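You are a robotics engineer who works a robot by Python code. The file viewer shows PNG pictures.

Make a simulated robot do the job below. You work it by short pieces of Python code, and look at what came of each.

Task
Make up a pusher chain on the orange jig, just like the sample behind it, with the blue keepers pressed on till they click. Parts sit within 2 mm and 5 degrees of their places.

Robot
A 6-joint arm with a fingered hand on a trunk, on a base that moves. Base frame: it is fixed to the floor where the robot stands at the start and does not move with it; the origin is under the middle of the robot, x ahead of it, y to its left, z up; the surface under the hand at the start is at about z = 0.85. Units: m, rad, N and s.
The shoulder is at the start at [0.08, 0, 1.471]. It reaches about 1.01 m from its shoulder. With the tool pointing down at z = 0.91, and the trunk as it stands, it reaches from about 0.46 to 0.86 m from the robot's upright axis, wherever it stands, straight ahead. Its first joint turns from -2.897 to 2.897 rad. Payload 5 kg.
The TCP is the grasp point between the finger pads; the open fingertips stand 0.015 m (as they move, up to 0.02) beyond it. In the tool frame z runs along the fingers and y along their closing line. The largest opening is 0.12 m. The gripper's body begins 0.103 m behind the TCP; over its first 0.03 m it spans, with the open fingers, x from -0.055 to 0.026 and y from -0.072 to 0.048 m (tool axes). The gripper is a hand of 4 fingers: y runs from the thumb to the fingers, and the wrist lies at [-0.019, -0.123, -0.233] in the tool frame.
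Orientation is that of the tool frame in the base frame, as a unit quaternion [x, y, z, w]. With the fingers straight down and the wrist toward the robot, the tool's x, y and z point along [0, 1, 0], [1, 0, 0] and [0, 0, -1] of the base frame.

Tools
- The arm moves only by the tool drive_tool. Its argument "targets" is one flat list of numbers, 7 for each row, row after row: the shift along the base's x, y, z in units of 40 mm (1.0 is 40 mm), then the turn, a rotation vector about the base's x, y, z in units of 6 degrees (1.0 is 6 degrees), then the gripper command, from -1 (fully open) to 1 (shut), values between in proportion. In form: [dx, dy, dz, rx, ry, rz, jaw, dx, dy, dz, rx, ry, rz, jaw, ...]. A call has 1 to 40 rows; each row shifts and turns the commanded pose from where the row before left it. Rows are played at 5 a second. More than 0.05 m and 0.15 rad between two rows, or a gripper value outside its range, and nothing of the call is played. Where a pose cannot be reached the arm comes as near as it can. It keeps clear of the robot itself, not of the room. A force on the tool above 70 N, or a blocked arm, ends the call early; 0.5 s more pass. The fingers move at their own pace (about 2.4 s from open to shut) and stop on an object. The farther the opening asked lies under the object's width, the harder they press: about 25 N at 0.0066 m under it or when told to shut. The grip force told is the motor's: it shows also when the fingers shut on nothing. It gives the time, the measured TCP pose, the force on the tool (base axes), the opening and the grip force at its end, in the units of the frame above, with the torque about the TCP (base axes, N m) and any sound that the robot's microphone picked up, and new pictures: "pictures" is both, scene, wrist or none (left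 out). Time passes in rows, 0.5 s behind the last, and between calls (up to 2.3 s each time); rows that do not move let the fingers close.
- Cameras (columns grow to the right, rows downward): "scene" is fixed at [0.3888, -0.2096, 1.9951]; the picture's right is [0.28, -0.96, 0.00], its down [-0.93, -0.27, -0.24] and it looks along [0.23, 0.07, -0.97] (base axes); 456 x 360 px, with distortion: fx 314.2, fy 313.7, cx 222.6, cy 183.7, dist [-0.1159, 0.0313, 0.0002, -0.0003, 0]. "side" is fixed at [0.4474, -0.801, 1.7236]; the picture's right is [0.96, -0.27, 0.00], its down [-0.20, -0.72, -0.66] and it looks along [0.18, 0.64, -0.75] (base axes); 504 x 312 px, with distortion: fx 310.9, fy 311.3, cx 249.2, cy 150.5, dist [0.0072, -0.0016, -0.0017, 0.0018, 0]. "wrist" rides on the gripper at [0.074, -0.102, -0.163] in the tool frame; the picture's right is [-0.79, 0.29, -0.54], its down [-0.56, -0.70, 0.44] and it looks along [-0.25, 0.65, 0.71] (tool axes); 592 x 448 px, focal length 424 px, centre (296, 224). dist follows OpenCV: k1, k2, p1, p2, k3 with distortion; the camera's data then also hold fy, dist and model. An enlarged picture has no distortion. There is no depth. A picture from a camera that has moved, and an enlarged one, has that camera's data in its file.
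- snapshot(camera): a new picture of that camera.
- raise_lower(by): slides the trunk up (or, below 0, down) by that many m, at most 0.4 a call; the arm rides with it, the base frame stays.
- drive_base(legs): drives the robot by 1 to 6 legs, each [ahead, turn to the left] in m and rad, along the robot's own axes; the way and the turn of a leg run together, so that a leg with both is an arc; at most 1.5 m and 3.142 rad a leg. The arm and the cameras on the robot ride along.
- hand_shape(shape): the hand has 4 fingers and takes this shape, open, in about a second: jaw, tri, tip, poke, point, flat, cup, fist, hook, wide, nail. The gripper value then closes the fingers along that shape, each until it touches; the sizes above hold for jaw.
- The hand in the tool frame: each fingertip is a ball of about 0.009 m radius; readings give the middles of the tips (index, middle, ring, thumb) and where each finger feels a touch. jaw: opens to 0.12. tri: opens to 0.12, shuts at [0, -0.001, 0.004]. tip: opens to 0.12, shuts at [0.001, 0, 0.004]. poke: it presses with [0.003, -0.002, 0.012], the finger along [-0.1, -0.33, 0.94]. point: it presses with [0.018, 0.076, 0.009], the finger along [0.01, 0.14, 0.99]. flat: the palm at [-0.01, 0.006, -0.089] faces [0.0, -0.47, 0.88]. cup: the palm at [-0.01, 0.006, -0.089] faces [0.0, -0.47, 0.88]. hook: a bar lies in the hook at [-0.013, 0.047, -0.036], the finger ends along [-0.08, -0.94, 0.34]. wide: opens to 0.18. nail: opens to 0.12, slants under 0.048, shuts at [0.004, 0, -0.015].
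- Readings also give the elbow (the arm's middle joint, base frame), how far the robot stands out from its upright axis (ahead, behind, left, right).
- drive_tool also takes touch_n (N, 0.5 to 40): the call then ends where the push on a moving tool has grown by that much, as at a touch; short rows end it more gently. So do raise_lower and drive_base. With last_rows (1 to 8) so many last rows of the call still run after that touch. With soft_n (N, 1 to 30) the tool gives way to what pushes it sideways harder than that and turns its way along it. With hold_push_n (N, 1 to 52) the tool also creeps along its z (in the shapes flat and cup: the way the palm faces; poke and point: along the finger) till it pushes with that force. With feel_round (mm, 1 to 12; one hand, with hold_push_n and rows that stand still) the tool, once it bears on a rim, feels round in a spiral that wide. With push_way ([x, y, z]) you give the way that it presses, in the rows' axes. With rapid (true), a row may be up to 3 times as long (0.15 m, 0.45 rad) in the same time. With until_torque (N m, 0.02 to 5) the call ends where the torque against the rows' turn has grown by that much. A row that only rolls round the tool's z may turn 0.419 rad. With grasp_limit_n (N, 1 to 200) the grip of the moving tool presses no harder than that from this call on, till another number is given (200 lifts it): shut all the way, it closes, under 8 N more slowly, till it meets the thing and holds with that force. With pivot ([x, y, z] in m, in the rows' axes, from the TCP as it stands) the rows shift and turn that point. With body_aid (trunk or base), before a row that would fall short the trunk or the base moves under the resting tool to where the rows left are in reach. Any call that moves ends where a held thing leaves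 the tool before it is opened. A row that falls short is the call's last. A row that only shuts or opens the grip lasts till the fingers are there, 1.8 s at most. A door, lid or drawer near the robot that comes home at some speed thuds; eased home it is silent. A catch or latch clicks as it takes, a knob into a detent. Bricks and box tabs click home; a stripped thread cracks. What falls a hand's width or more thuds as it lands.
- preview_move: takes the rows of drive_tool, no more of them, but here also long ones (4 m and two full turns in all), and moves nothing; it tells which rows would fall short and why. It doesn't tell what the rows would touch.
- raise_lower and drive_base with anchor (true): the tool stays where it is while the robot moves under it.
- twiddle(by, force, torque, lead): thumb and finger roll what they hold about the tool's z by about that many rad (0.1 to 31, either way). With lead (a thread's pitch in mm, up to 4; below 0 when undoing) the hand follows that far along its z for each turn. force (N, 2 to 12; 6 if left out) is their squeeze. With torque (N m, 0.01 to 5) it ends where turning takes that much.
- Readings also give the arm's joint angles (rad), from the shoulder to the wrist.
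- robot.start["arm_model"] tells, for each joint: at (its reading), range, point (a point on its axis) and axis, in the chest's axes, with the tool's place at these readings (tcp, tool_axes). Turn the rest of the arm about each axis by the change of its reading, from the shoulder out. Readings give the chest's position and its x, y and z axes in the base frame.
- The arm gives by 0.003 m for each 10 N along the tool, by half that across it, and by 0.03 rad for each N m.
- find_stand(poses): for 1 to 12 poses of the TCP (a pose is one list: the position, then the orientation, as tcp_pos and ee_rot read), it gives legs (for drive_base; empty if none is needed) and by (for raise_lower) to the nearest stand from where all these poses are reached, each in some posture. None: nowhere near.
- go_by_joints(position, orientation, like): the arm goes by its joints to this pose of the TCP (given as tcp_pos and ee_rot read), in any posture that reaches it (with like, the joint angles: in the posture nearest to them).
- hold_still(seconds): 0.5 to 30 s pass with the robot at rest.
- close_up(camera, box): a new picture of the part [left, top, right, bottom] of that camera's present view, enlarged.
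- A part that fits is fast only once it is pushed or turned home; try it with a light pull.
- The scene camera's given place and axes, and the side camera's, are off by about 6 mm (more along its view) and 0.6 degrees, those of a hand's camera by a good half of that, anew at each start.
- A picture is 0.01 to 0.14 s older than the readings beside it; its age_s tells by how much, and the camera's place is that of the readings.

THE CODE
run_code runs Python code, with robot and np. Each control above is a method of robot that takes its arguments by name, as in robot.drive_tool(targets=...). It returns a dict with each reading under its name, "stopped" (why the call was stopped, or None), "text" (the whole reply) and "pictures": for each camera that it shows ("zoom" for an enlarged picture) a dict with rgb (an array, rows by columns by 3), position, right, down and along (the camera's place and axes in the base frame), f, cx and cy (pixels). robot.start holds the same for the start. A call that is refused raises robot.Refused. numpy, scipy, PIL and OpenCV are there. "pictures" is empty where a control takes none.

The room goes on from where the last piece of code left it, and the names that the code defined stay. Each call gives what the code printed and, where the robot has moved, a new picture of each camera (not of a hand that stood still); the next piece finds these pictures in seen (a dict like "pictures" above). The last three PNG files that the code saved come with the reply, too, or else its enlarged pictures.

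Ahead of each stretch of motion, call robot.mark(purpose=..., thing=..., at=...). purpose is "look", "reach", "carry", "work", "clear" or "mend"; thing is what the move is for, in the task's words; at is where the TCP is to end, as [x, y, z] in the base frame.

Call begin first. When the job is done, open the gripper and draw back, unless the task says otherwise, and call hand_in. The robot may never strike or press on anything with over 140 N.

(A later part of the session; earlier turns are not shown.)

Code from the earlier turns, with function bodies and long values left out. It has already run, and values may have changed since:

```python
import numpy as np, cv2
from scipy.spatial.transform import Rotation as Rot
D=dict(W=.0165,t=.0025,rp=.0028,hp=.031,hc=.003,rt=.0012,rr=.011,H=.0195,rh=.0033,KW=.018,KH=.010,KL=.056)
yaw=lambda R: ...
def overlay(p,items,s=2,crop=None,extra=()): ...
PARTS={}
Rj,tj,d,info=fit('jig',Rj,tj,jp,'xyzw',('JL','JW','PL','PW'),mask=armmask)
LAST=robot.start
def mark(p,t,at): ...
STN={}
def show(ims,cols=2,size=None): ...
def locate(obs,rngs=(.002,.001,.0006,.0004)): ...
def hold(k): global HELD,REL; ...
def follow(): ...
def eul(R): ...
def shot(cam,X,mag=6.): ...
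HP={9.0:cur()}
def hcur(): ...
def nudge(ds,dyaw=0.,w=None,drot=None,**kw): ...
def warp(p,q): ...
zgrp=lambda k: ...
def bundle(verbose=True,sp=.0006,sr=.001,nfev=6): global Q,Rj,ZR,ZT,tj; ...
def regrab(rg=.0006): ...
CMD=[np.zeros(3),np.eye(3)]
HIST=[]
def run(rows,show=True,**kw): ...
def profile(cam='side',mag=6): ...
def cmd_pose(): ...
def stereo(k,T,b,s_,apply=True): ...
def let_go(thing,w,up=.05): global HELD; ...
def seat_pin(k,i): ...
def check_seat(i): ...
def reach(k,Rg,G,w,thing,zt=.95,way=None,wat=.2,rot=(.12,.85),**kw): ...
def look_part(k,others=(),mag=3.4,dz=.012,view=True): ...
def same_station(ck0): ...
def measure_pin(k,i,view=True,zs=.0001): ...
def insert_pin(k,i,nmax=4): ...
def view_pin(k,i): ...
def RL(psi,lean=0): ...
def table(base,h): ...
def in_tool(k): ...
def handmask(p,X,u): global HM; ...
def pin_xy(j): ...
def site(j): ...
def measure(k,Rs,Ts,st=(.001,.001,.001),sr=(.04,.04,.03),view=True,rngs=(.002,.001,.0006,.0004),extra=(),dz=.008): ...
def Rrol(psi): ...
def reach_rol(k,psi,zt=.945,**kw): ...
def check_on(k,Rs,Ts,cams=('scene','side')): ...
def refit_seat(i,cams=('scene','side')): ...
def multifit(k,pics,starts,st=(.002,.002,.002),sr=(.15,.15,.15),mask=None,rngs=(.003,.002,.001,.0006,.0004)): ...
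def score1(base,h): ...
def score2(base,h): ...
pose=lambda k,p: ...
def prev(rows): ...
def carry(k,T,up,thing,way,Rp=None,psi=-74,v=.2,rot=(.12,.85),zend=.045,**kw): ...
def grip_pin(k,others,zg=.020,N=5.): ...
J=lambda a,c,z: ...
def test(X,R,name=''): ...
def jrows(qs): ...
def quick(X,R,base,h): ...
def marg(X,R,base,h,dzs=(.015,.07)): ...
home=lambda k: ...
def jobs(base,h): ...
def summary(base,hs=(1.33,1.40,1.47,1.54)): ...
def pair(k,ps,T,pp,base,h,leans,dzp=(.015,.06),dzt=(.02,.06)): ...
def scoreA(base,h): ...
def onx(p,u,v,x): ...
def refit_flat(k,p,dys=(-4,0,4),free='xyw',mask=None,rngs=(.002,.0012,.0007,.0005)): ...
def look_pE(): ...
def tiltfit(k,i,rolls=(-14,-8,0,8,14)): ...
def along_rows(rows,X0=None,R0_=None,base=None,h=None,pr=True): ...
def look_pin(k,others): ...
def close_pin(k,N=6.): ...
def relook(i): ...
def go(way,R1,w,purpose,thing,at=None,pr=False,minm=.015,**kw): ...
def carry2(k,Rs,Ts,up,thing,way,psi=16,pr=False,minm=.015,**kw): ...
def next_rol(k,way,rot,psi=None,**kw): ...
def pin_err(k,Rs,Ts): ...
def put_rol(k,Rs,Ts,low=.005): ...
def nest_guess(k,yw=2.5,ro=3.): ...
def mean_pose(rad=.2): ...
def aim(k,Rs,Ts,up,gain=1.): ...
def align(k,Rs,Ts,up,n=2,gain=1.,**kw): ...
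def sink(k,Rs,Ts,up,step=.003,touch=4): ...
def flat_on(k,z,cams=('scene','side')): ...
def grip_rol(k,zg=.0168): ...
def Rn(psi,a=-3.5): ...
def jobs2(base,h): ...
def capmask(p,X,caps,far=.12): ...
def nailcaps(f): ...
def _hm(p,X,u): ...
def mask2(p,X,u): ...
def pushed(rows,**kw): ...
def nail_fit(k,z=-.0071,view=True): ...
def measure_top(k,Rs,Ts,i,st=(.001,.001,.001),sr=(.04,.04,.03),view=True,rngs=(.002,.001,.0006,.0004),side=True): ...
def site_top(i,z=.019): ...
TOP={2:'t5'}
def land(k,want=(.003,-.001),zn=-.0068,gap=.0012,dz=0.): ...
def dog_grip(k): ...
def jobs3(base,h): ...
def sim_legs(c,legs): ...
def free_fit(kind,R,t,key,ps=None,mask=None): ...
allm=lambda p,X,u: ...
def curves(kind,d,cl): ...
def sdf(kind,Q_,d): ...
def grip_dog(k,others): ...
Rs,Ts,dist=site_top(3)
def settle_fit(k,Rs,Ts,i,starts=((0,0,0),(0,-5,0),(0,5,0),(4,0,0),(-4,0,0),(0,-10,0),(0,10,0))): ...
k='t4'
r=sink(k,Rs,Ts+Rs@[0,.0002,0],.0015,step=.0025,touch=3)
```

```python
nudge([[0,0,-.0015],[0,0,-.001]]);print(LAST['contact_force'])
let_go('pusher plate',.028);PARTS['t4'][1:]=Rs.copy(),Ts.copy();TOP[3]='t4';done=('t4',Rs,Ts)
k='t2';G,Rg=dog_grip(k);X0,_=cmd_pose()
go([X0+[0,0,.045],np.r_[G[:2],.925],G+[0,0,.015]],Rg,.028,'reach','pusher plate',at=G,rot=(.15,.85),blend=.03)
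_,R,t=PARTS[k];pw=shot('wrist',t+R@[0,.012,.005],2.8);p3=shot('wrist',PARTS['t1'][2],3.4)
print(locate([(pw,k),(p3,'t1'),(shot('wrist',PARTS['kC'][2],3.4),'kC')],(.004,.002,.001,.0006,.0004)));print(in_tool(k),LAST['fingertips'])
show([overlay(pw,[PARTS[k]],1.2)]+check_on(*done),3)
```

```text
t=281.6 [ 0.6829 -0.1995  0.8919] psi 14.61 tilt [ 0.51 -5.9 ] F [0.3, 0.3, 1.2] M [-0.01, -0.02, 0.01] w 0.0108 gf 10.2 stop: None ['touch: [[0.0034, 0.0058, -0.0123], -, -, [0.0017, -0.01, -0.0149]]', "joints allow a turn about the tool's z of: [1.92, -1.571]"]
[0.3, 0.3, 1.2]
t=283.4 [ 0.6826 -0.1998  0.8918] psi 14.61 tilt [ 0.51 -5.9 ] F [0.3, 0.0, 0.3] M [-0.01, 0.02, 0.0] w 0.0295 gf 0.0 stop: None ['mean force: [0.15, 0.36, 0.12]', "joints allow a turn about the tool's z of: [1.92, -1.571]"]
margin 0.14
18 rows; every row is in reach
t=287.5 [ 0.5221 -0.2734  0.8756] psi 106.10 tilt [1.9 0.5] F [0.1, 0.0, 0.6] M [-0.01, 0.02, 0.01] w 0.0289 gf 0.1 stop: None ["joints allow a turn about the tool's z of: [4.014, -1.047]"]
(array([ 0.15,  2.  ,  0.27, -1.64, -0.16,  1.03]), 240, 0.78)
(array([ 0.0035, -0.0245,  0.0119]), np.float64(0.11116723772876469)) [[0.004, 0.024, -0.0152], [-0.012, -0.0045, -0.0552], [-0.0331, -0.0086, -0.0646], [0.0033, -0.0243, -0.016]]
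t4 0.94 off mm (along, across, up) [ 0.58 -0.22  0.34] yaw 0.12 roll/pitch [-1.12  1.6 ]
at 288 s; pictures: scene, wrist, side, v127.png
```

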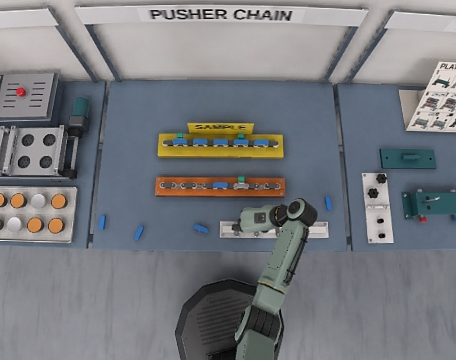

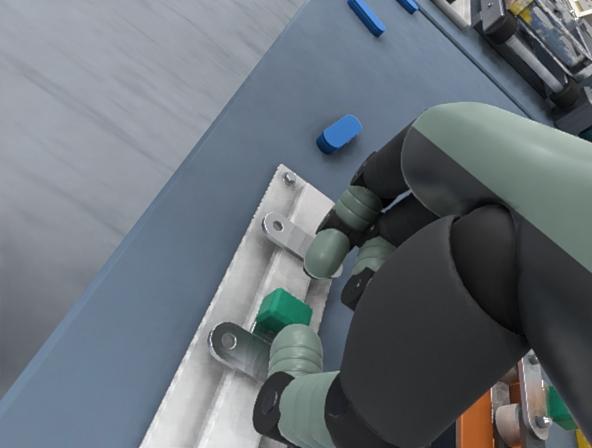

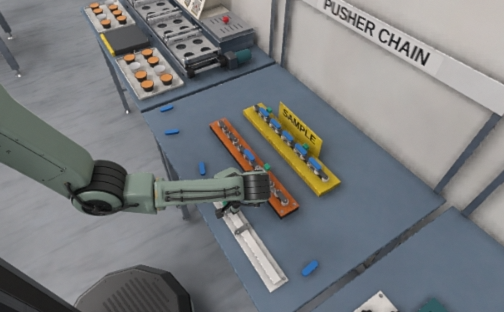

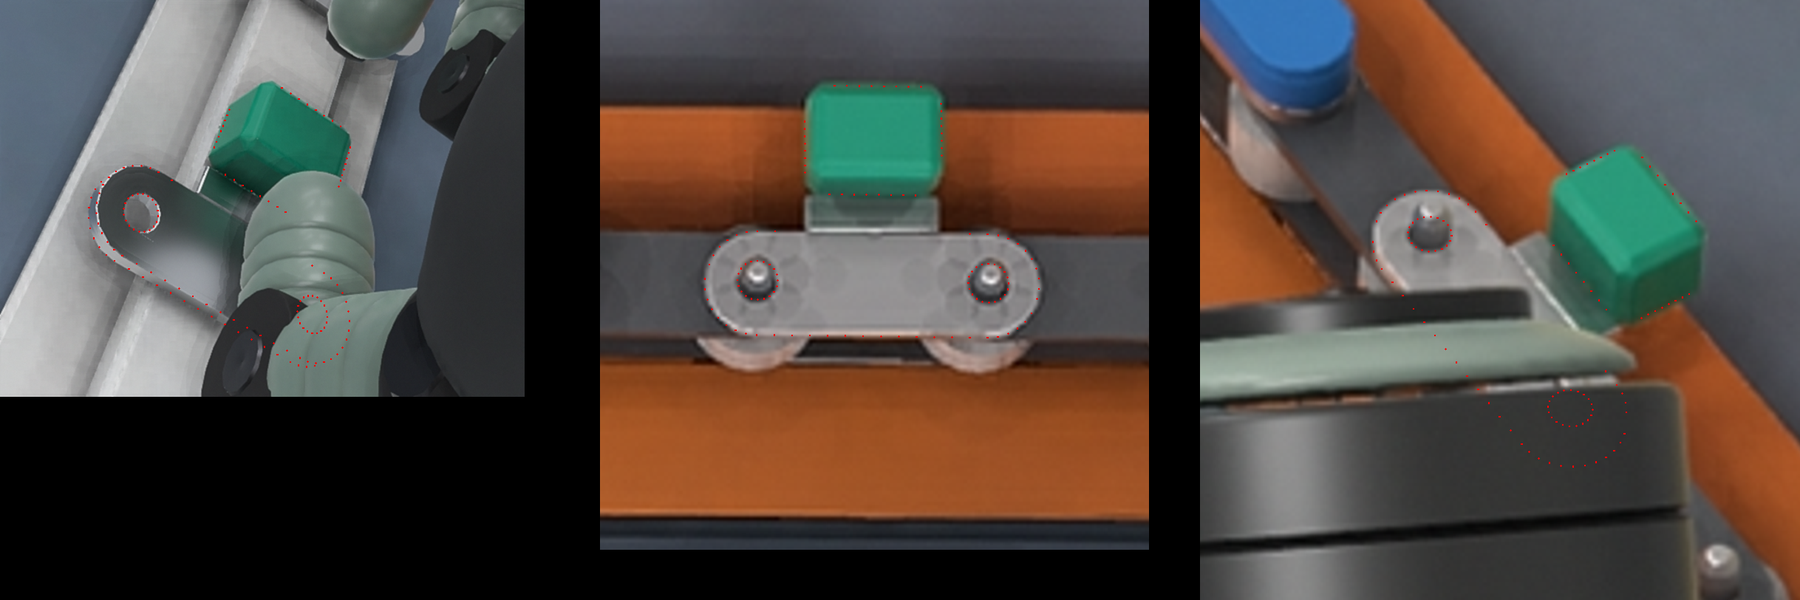

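```python
import inspect
print(D); print({k:(v[0],np.round(v[2],4),round(yaw(v[1]),1)) for k,v in PARTS.items()})
print(in_tool('t2'), dog_grip('t2')[0], hcur()[0])
a=robot.snapshot(camera='scene')['pictures']['scene']['rgb'];b=robot.snapshot(camera='wrist')['pictures']['wrist']['rgb'];c=robot.snapshot(camera='side')['pictures']['side']['rgb']
from PIL import Image
Image.fromarray(a).resize((912,720)).save('a.png');Image.fromarray(b).save('b.png');Image.fromarray(c).resize((1008,624)).save('c.png')
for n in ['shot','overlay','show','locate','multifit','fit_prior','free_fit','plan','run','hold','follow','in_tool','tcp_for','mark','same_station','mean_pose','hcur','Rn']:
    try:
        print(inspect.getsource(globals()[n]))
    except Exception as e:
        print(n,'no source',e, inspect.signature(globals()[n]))
```

```text
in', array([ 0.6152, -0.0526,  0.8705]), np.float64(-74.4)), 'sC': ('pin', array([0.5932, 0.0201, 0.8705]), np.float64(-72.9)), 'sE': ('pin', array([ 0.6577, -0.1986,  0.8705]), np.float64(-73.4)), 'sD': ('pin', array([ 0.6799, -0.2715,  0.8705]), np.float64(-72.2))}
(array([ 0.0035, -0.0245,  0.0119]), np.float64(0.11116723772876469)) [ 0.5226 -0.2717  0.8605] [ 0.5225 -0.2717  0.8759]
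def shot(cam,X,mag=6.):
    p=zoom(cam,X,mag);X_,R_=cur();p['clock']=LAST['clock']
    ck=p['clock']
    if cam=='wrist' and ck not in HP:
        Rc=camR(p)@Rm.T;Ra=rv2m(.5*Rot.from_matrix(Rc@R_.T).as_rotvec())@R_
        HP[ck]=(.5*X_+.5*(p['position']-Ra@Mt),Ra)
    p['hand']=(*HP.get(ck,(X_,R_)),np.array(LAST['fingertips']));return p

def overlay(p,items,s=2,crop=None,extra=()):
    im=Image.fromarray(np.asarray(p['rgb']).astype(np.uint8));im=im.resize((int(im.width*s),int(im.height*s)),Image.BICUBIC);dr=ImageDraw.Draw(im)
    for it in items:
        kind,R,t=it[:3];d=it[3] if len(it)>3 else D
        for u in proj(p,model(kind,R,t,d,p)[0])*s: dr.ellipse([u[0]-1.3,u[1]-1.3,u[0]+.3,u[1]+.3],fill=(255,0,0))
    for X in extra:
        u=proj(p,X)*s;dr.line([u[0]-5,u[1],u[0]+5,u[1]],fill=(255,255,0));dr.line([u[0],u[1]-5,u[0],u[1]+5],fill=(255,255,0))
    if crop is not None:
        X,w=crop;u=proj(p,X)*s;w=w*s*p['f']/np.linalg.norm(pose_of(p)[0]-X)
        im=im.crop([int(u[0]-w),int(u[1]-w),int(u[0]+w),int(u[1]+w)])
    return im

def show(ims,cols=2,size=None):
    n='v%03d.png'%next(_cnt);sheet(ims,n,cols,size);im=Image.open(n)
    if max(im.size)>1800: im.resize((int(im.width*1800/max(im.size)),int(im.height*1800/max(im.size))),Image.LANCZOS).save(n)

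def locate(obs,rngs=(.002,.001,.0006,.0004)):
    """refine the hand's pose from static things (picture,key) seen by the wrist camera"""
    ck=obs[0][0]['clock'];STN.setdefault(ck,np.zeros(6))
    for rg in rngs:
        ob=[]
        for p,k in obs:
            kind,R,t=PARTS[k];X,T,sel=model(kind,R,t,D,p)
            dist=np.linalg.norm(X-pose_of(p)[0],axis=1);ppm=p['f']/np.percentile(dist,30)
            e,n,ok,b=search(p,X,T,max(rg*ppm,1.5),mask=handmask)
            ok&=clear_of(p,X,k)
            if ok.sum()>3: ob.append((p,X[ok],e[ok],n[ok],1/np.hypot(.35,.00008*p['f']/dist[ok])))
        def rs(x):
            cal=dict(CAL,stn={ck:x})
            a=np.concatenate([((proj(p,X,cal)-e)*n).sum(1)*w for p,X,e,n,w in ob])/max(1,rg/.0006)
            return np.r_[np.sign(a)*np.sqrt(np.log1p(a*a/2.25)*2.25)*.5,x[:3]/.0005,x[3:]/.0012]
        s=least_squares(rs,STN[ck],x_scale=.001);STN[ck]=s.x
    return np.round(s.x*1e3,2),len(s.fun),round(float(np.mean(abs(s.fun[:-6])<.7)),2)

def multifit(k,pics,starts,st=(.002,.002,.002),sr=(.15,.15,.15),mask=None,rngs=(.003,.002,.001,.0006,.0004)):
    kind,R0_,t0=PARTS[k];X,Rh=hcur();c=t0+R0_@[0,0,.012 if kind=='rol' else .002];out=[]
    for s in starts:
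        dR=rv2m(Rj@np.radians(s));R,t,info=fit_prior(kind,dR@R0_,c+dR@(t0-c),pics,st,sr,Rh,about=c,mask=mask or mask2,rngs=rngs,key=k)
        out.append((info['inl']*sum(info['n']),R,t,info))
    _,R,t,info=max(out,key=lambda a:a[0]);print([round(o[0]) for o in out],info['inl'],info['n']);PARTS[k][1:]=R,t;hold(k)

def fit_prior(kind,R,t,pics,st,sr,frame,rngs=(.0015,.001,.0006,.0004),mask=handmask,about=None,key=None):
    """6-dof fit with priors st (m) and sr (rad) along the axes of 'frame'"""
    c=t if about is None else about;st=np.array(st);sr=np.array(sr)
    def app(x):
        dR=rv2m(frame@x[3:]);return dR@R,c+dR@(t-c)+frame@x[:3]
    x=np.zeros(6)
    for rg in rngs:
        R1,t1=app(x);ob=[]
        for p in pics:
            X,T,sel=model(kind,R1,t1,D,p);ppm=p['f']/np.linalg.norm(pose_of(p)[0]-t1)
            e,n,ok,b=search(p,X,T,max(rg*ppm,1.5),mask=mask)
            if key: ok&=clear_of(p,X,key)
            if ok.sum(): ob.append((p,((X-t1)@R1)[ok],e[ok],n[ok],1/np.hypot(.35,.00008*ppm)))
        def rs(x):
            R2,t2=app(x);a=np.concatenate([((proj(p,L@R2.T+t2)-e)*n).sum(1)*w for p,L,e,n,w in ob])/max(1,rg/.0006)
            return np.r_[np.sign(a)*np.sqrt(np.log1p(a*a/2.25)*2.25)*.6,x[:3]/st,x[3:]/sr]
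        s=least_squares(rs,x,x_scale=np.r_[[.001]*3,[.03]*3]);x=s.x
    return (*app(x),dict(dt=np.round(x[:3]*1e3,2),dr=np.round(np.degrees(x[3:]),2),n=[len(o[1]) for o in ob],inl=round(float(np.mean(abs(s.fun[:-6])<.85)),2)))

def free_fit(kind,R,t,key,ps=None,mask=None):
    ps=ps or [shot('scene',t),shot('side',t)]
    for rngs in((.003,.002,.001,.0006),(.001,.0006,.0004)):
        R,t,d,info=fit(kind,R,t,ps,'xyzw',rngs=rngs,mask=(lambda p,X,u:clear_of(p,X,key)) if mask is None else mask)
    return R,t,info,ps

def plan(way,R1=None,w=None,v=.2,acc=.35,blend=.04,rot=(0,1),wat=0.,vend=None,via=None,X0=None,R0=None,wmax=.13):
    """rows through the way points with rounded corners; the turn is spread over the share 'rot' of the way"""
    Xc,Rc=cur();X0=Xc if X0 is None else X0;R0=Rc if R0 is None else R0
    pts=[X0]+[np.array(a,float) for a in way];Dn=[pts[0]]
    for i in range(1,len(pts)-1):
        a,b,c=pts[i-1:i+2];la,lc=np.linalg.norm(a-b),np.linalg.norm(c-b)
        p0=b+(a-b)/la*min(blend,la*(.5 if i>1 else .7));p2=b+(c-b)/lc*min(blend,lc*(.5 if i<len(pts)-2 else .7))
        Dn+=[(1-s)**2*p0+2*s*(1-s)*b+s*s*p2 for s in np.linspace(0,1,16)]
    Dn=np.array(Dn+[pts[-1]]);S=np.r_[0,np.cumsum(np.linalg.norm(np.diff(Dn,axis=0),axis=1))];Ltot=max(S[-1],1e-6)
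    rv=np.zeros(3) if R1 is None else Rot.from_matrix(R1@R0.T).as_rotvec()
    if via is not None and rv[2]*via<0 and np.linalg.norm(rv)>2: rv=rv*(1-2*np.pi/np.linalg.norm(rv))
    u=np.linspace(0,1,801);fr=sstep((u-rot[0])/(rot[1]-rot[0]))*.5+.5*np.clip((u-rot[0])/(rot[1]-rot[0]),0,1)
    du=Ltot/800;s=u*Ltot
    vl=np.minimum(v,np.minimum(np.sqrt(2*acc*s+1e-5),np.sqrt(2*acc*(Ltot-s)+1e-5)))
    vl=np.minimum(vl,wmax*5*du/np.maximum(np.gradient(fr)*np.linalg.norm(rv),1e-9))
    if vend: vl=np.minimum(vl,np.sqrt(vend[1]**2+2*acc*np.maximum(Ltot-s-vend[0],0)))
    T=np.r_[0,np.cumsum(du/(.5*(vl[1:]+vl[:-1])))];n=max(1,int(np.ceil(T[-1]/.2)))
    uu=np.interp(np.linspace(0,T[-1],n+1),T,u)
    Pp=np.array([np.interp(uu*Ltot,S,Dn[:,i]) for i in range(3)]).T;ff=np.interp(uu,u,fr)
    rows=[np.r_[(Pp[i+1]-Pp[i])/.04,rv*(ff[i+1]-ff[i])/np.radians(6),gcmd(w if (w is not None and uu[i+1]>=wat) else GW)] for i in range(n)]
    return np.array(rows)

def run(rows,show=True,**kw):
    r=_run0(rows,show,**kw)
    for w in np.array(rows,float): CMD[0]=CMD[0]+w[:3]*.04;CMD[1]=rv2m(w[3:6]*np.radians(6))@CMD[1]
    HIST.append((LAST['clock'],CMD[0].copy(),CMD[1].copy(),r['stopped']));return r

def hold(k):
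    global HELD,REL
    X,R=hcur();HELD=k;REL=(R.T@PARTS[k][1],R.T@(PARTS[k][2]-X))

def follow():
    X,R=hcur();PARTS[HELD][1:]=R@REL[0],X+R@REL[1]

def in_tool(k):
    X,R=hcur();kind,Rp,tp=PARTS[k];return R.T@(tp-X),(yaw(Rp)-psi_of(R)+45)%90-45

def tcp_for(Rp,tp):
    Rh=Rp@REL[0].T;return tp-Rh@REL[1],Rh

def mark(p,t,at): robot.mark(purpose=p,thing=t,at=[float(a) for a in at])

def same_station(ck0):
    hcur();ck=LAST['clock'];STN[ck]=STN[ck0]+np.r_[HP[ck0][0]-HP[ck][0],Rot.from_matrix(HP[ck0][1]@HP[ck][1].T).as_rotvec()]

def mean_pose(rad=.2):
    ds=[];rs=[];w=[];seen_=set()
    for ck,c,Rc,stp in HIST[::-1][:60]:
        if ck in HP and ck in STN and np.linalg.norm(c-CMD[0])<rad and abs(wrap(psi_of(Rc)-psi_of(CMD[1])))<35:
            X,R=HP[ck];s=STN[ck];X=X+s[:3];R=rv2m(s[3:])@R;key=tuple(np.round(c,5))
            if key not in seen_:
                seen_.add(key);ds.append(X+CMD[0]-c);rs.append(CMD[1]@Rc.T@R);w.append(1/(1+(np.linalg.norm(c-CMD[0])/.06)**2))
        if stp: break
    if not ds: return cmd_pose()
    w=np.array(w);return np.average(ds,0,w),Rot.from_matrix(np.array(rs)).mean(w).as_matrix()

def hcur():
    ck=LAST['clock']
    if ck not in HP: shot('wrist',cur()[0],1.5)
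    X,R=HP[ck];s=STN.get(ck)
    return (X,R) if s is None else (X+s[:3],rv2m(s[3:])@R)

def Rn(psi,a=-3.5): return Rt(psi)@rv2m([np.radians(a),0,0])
at 288 s; pictures: a.png, b.png, c.png
```

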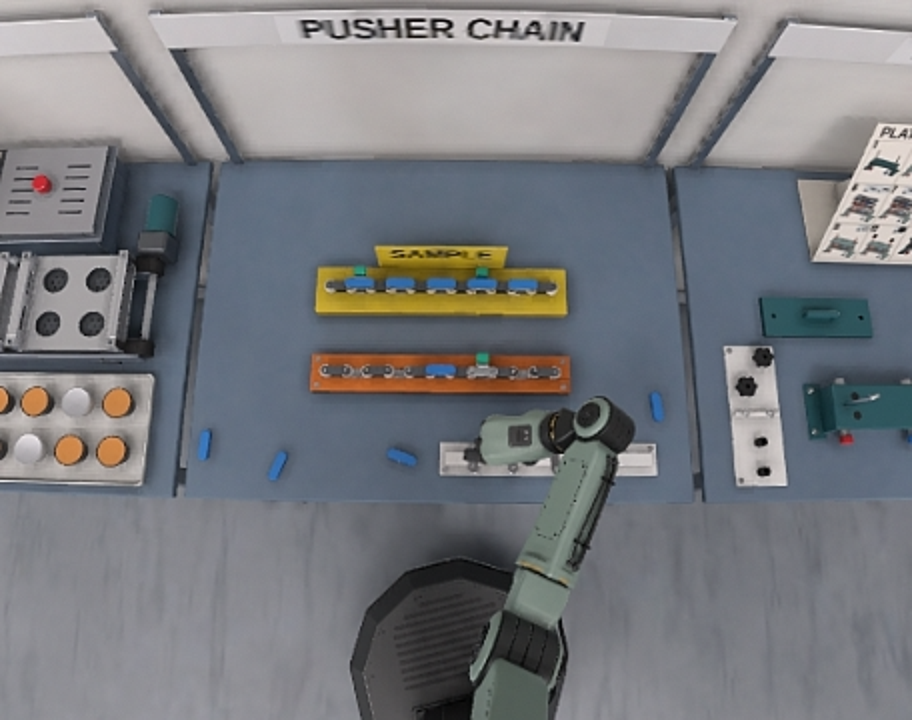

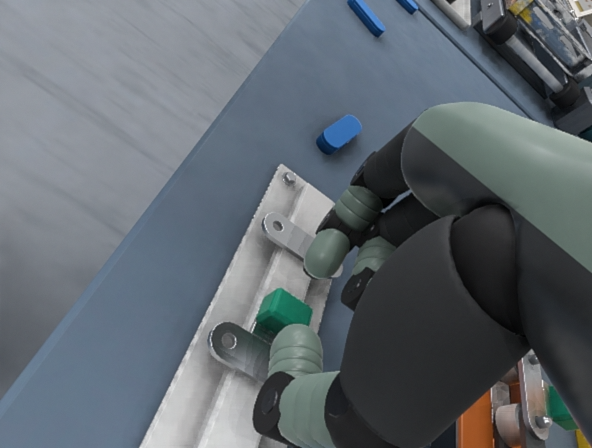

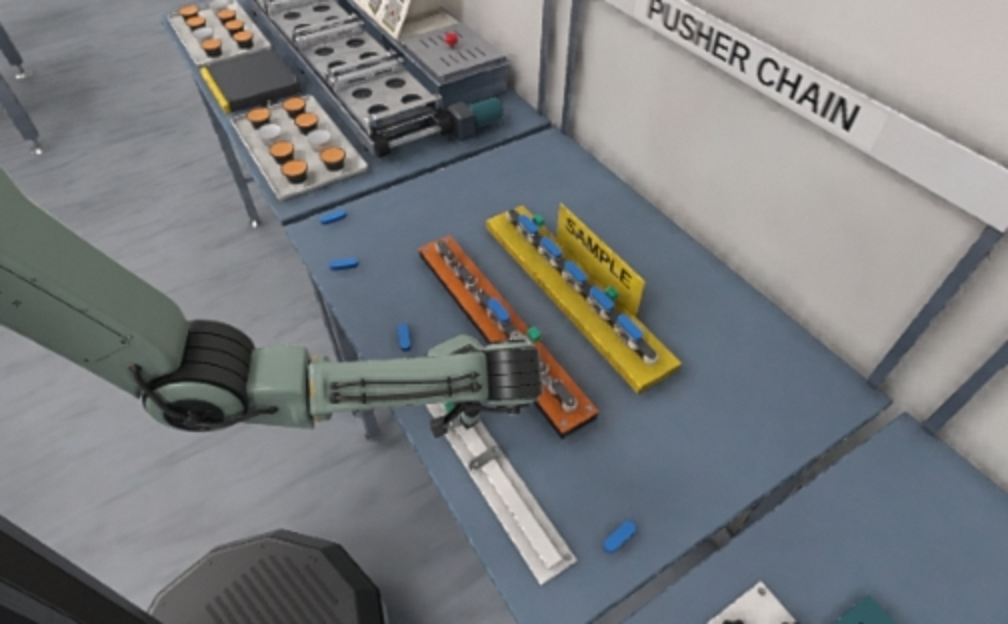

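```python
im=grip_dog('t2',['t1','kC']);show([im],cols=1)
```

```text
t=288.5 [ 0.5224 -0.2718  0.8604] psi 106.21 tilt [1.99 0.63] F [0.9, 0.4, 0.8] M [-0.05, -0.01, 0.0] w 0.0289 gf 0.0 stop: None ["joints allow a turn about the tool's z of: [4.712, -1.222]"]
(array([ 0.69,  1.03,  0.68, -0.96, -0.06, -0.25]), 241, 0.75)
block in tool [ 3.2188 -1.386  -5.5078]
t=290.0 [ 0.5225 -0.2719  0.8601] psi 106.21 tilt [1.9 0.5] F [0.4, 0.0, 0.8] M [0.04, 0.01, 0.01] w 0.0114 gf 9.4 stop: None ['mean force: [-0.07, 0.34, 0.14]', 'touch: [[0.0044, 0.0055, -0.014], -, -, [0.0036, -0.0093, -0.0154]]', "joints allow a turn about the tool's z of: [4.712, -1.222]"]
[[0.0051, 0.0134, -0.0155], [-0.0122, -0.0036, -0.0603], [-0.0334, -0.0092, -0.0702], [0.003, -0.0183, -0.0172]]
[56, 56, 56, 53, 58] 0.75 [77]
[-0.91  2.94] (array([ 0.0032, -0.0258, -0.0038]), np.float64(3.1852036072732375))
at 290 s; pictures: scene, wrist, side, v128.png
```

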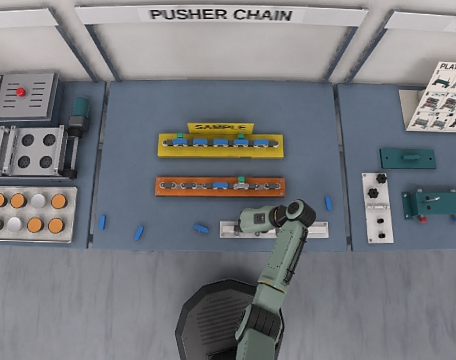

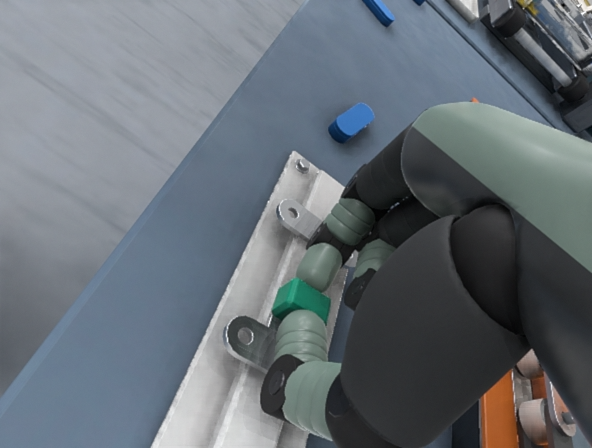

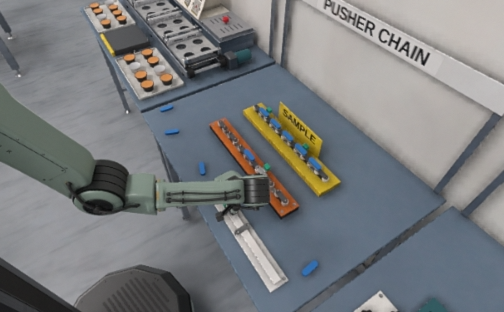

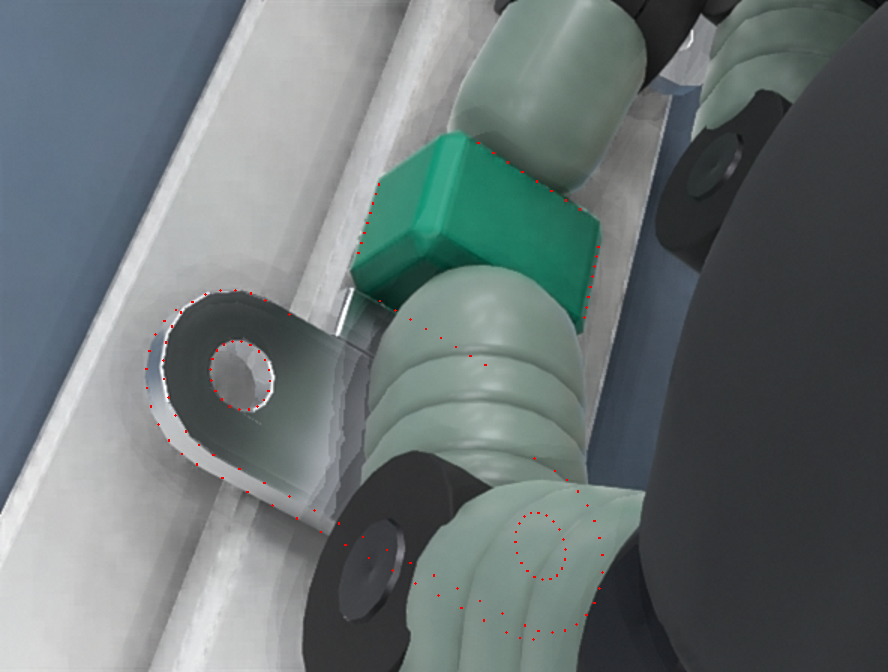

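```python
k='t2';i=0;Rs,Ts,dd=site_top(i);print(dd,Ts,yaw(Rs),Rs[:,1])
r=carry2(k,Rs,Ts,.017,'pusher plate with green block',way=lambda a,b:[a+[0,0,.085],b+[0,0,.04]],psi=16,rot=(.12,.85),blend=.05,acc=.2)
if not r['stopped']: b,s_,ps=settle_fit(k,Rs,Ts,i)
```

```text
0.03779638697174925 [0.5933 0.02   0.8926] -72.85743295406404 [0.9556 0.2948 0.    ]
margin 0.13
21 rows; every row is in reach
t=294.5 [0.6196 0.0245 0.9072] psi 14.22 tilt [-1.92 -3.59] F [0.3, -0.5, -0.6] M [0.0, -0.03, 0.0] w 0.0102 gf 10.4 stop: None ['touch: [[0.0029, 0.0057, -0.0132], -, -, [0.0026, -0.0095, -0.0169]]', "joints allow a turn about the tool's z of: [1.222, -1.571]"]
hand (array([ 0.2 ,  0.38,  0.33, -0.49, -0.17,  0.46]), 204, 0.79) part {'dt': array([-0.41, -0.56,  0.19]), 'dr': array([ 2.44, -3.35,  0.63]), 'n': [73, 56], 'inl': 0.74}
t2 off mm (along, across, up) [-1.61  0.18 17.12] yaw -0.68 roll/pitch [-2.57 -3.05] [  3.3 -26.2  -4.5]
[99, 97, 99, 98, 99, 73, 91] 0.78 [70, 57]
hand (array([ 0.21,  0.39,  0.34, -0.62, -0.25,  0.58]), 202, 0.8) part {'dt': array([ 0.18, -0.17, -0.07]), 'dr': array([-0.11,  0.87,  0.09]), 'n': [72, 56], 'inl': 0.78}
t2 off mm (along, across, up) [-1.64 -0.02 17.09] yaw -1.05 roll/pitch [-3.33 -2.8 ] [  3.3 -26.4  -4.5]
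[[-1.62  0.32 16.16]
 [-1.67 -0.37 18.01]]
at 295 s; pictures: scene, wrist, side, v129.png
```

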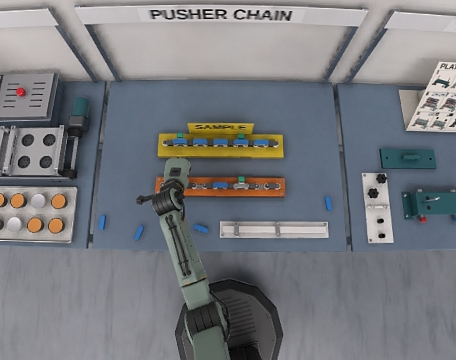

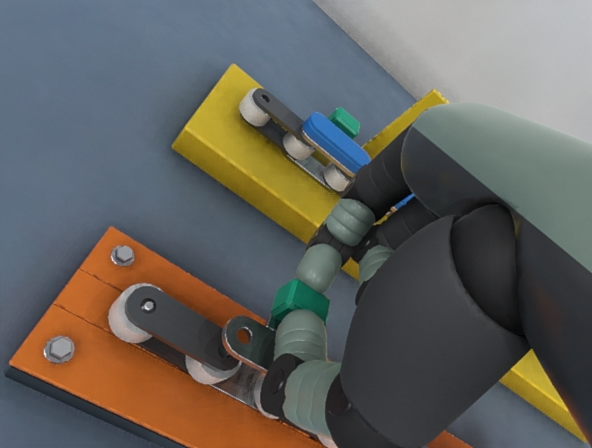

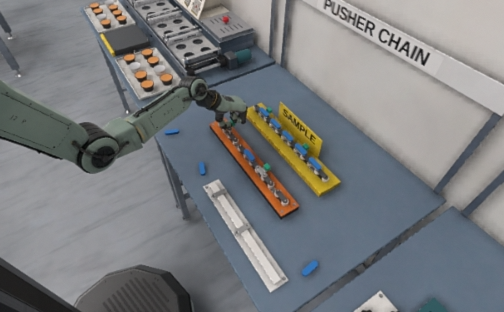

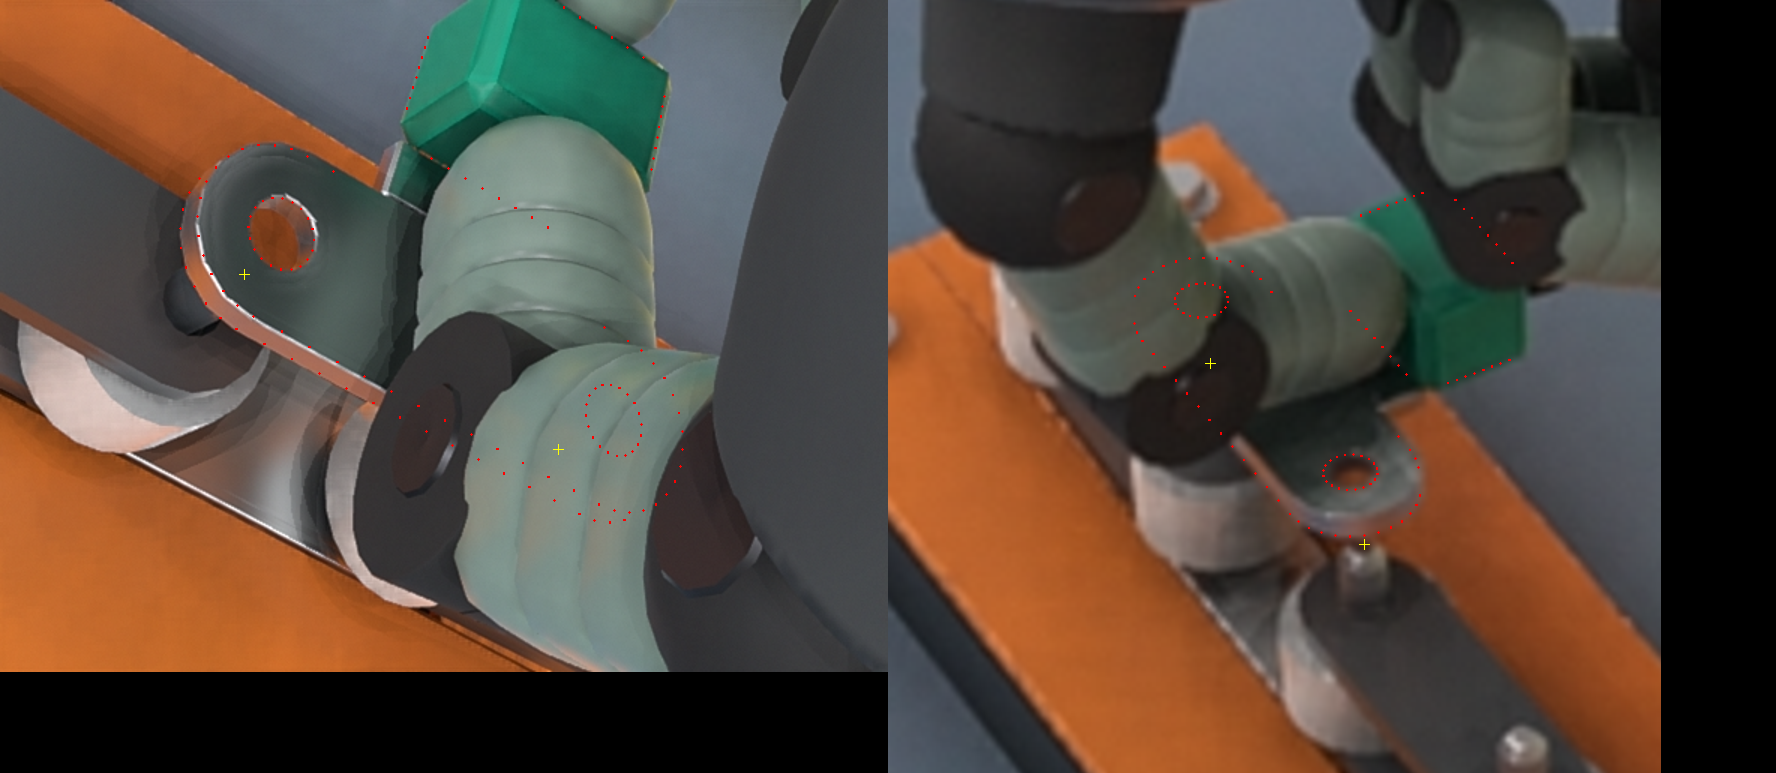

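```python
align(k,Rs,Ts,.0135);b,s_,ps=settle_fit(k,Rs,Ts,i)
```

```text
t=295.4 [0.6198 0.0209 0.9044] psi 14.82 tilt [ 1.51 -5.94] F [0.0, 0.1, -0.5] M [-0.01, -0.01, -0.01] w 0.0102 gf 10.1 stop: None ['touch: [[0.0028, 0.0064, -0.0126], -, -, [0.0032, -0.01, -0.0154]]', "joints allow a turn about the tool's z of: [1.396, -1.745]"]
hand (array([ 0.16,  1.33,  0.43, -0.52, -0.59,  0.71]), 205, 0.8) part {'dt': array([-0.01,  0.  ,  0.5 ]), 'dr': array([-0.04,  1.01,  0.25]), 'n': [73, 57], 'inl': 0.85}
t2 off mm (along, across, up) [ 1.5  -0.56 13.28] yaw -0.50 roll/pitch [0.01 0.78] [  3.4 -26.4  -4. ]
[110, 112, 110, 110, 110, 79, 70] 0.86 [73, 57]
hand (array([ 0.16,  1.33,  0.43, -0.52, -0.6 ,  0.71]), 198, 0.8) part {'dt': array([-0.02, -0.01,  0.01]), 'dr': array([ 0.05, -0.02,  0.01]), 'n': [71, 60], 'inl': 0.83}
t2 off mm (along, across, up) [ 1.52 -0.57 13.28] yaw -0.51 roll/pitch [-0.05  0.76] [  3.4 -26.4  -4. ]
[[ 1.52 -0.4  13.53]
 [ 1.51 -0.74 13.03]]
at 295 s; pictures: scene, wrist, side, v130.png
```

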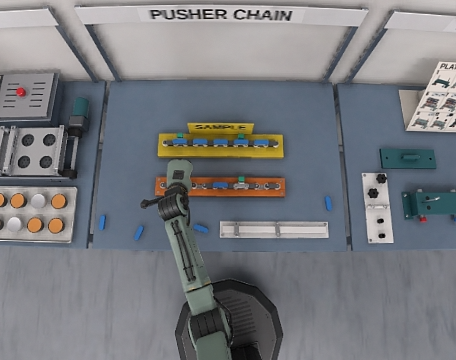

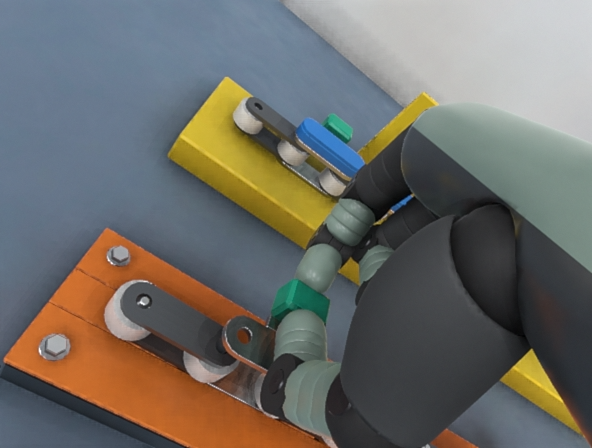

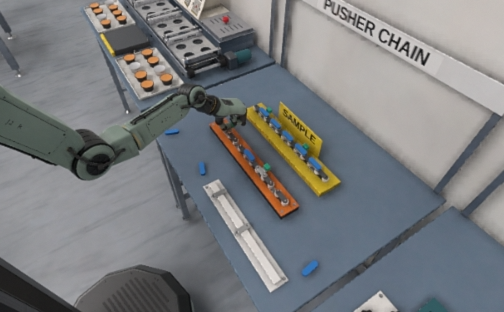

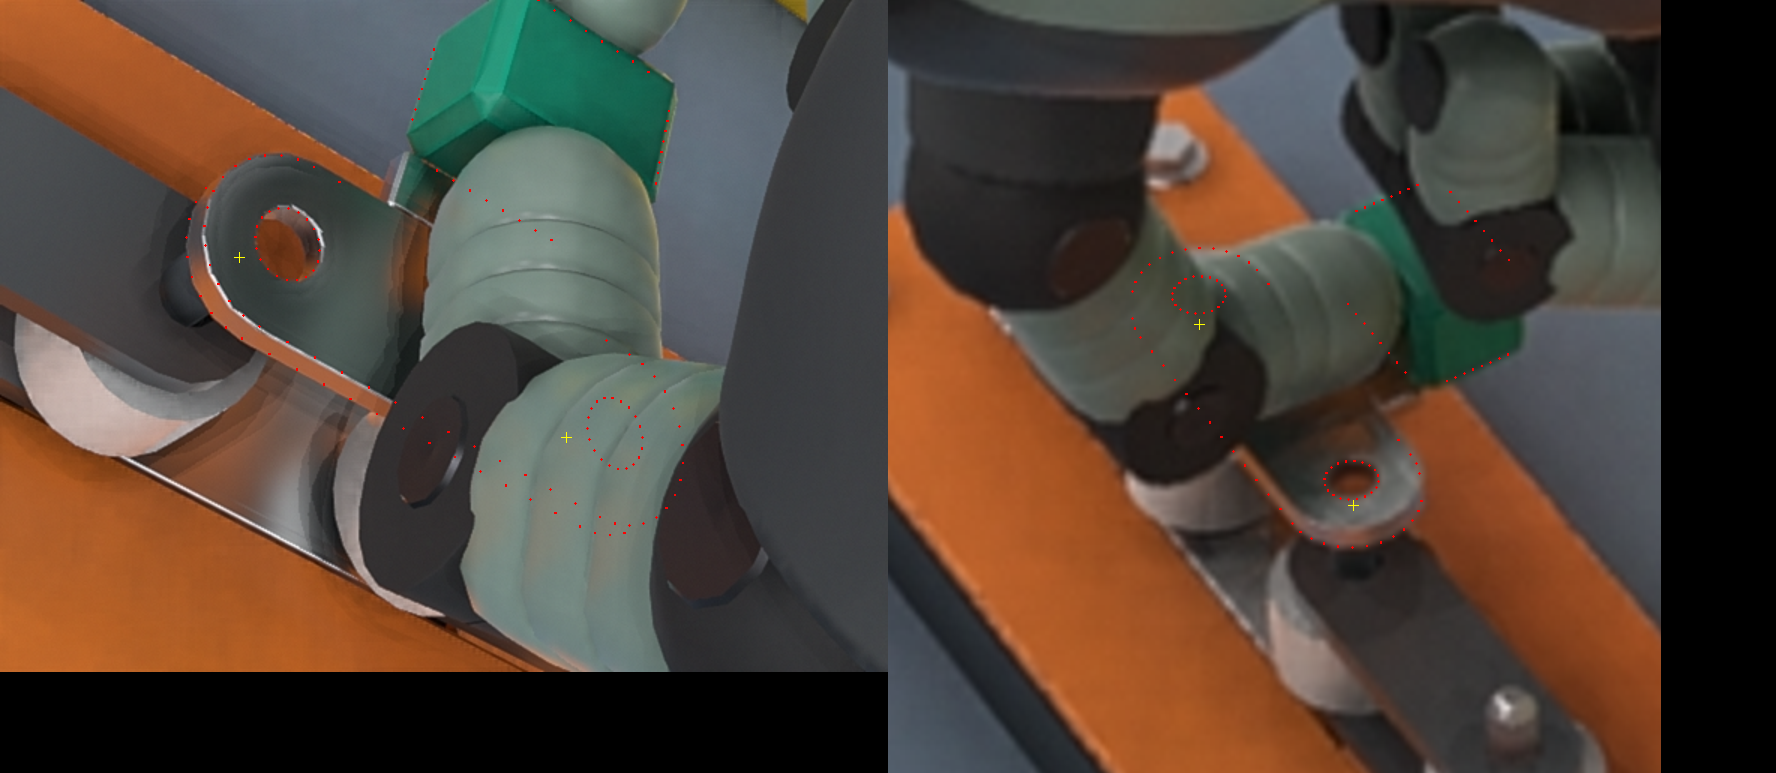

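```python
X,Rh=hcur();Xm,Rm_=mean_pose();print((X-Xm)@Rs*1e3,np.degrees(Rot.from_matrix(Rh@Rm_.T).as_rotvec()), (X-CMD[0])@Rs*1e3)
for ck,c,Rc,stp in HIST[-4:]:
    if ck in HP: print(ck,np.round((HP[ck][0]+STN.get(ck,np.zeros(6))[:3]-c)@Rs*1e3,2),np.round((HP[ck][0]-c)@Rs*1e3,2),np.round(c@Rs*1e3,2))
print(aim(k,Rs,Ts,.0015)[0]@Rs*1e3)
```

```text
[ 0.8499 -0.3268  0.1136] [-0.129  -0.0065 -0.1805] [-1.1859  0.8543 -0.5369]
288.5 [-1.71  0.49  0.66] [-0.93 -0.47 -0.02] [415.28 418.34 860.82]
290.0 [-1.71  0.49  0.66] [-0.72 -0.39 -0.35] [415.28 418.34 860.82]
294.5 [-2.89  1.51 -0.76] [-2.57  1.19 -1.1 ] [161.85 597.64 907.52]
295.4 [-1.19  0.85 -0.54] [ 0.04  0.3  -0.97] [162.86 597.88 905.26]
[ -0.8865   0.2811 -11.5885]
at 295 s; pictures: none, as the robot has not moved
```

```python
mark('carry','pusher plate with green block',hcur()[0]-[0,0,.012])
r=sink(k,Rs,Ts+Rs[:,1]*.0002,.0015,.003,3);b,s_,ps=measure_top(k,Rs,Ts,i);print(np.round(pin_err(k,Rs,Ts),2))
```

```text
lateral [ -0.89   0.48 -11.59]
t=296.9 [0.6205 0.0217 0.8936] psi 15.50 tilt [ 0.85 -6.26] F [-0.9, -1.2, 0.3] M [0.0, 0.02, -0.01] w 0.0101 gf 9.8 stop: None ['touch: [[0.0035, 0.0069, -0.0125], -, -, [0.0037, -0.0103, -0.0144]]', "joints allow a turn about the tool's z of: [1.222, -1.571]"]
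hand (array([ 0.12,  1.2 ,  0.03, -0.59, -0.76,  0.09]), 176, 0.7) part {'dt': array([-0.24,  0.17,  0.16]), 'dr': array([ 0.03, -1.05,  0.5 ]), 'n': [57, 46], 'inl': 0.82}
t2 off mm (along, across, up) [0.98 0.21 1.77] yaw -0.55 roll/pitch [-0.04 -1.05] [  3.4 -26.2  -3.8]
[[0.98 0.39 1.42]
 [0.98 0.02 2.12]]
at 297 s; pictures: scene, wrist, side, v131.png
```

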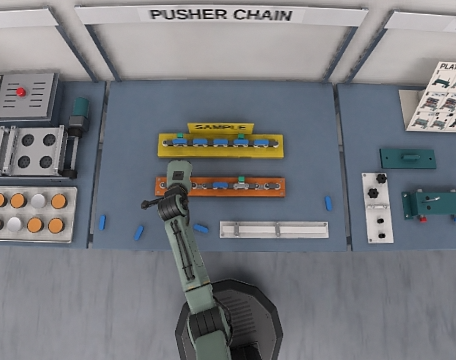

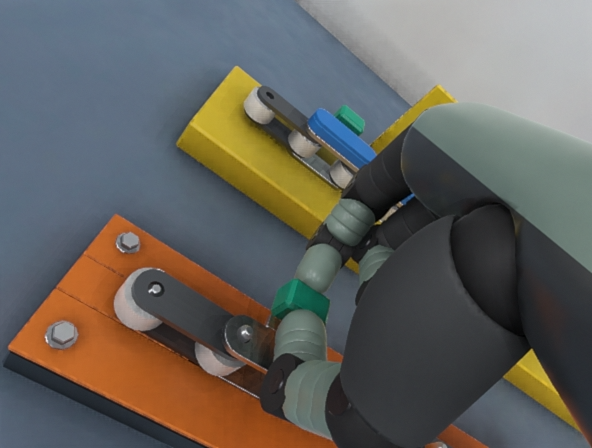

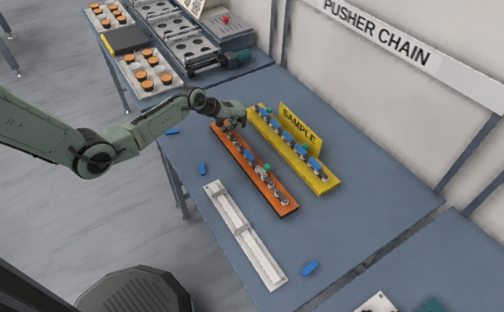

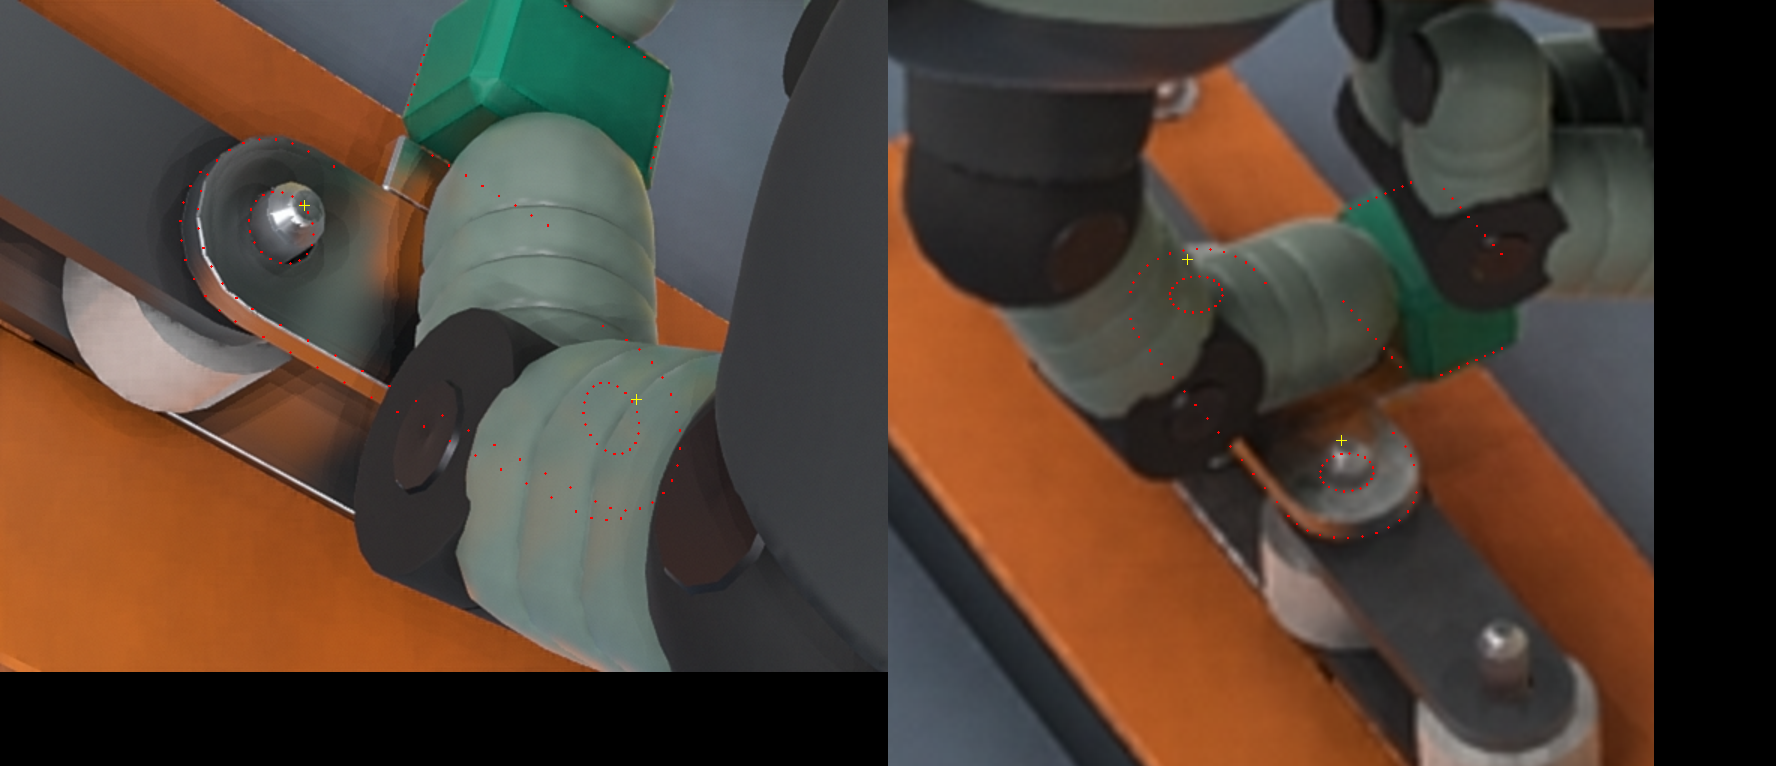

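```python
r=nudge([-Rs[:,0]*.0005+[0,0,-.0013],[0,0,-.0012]],touch_n=3)
let_go('pusher plate with green block',.028);TOP[0]='t2'
PARTS[k][1:]=Rs.copy(),Ts.copy()
show([overlay(shot('wrist',Ts+[0,0,.004],3.0),[PARTS[k]],1.5),overlay(shot('side',Ts),[PARTS[k]],5,(Ts+[0,0,.003],.048))])
```

```text
t=297.8 [0.62   0.0226 0.8914] psi 15.50 tilt [ 0.92 -6.17] F [-0.5, -0.8, 0.8] M [-0.04, 0.03, -0.04] w 0.0103 gf 9.9 stop: None ['touch: [[0.004, 0.0067, -0.0141], -, -, [0.0009, -0.0101, -0.0125]]', "joints allow a turn about the tool's z of: [1.222, -1.571]"]
t=299.3 [0.6201 0.0226 0.8918] psi 15.43 tilt [ 0.83 -6.11] F [-0.3, -1.0, 2.8] M [0.01, 0.06, 0.0] w 0.0347 gf 0.0 stop: None ['mean force: [0.3, 0.45, 1.52]', 'touch: [-, -, -, [-0.0005, -0.0316, -0.0073]]', "joints allow a turn about the tool's z of: [1.222, -1.571]"]
at 300 s; pictures: scene, wrist, side, v132.png
```

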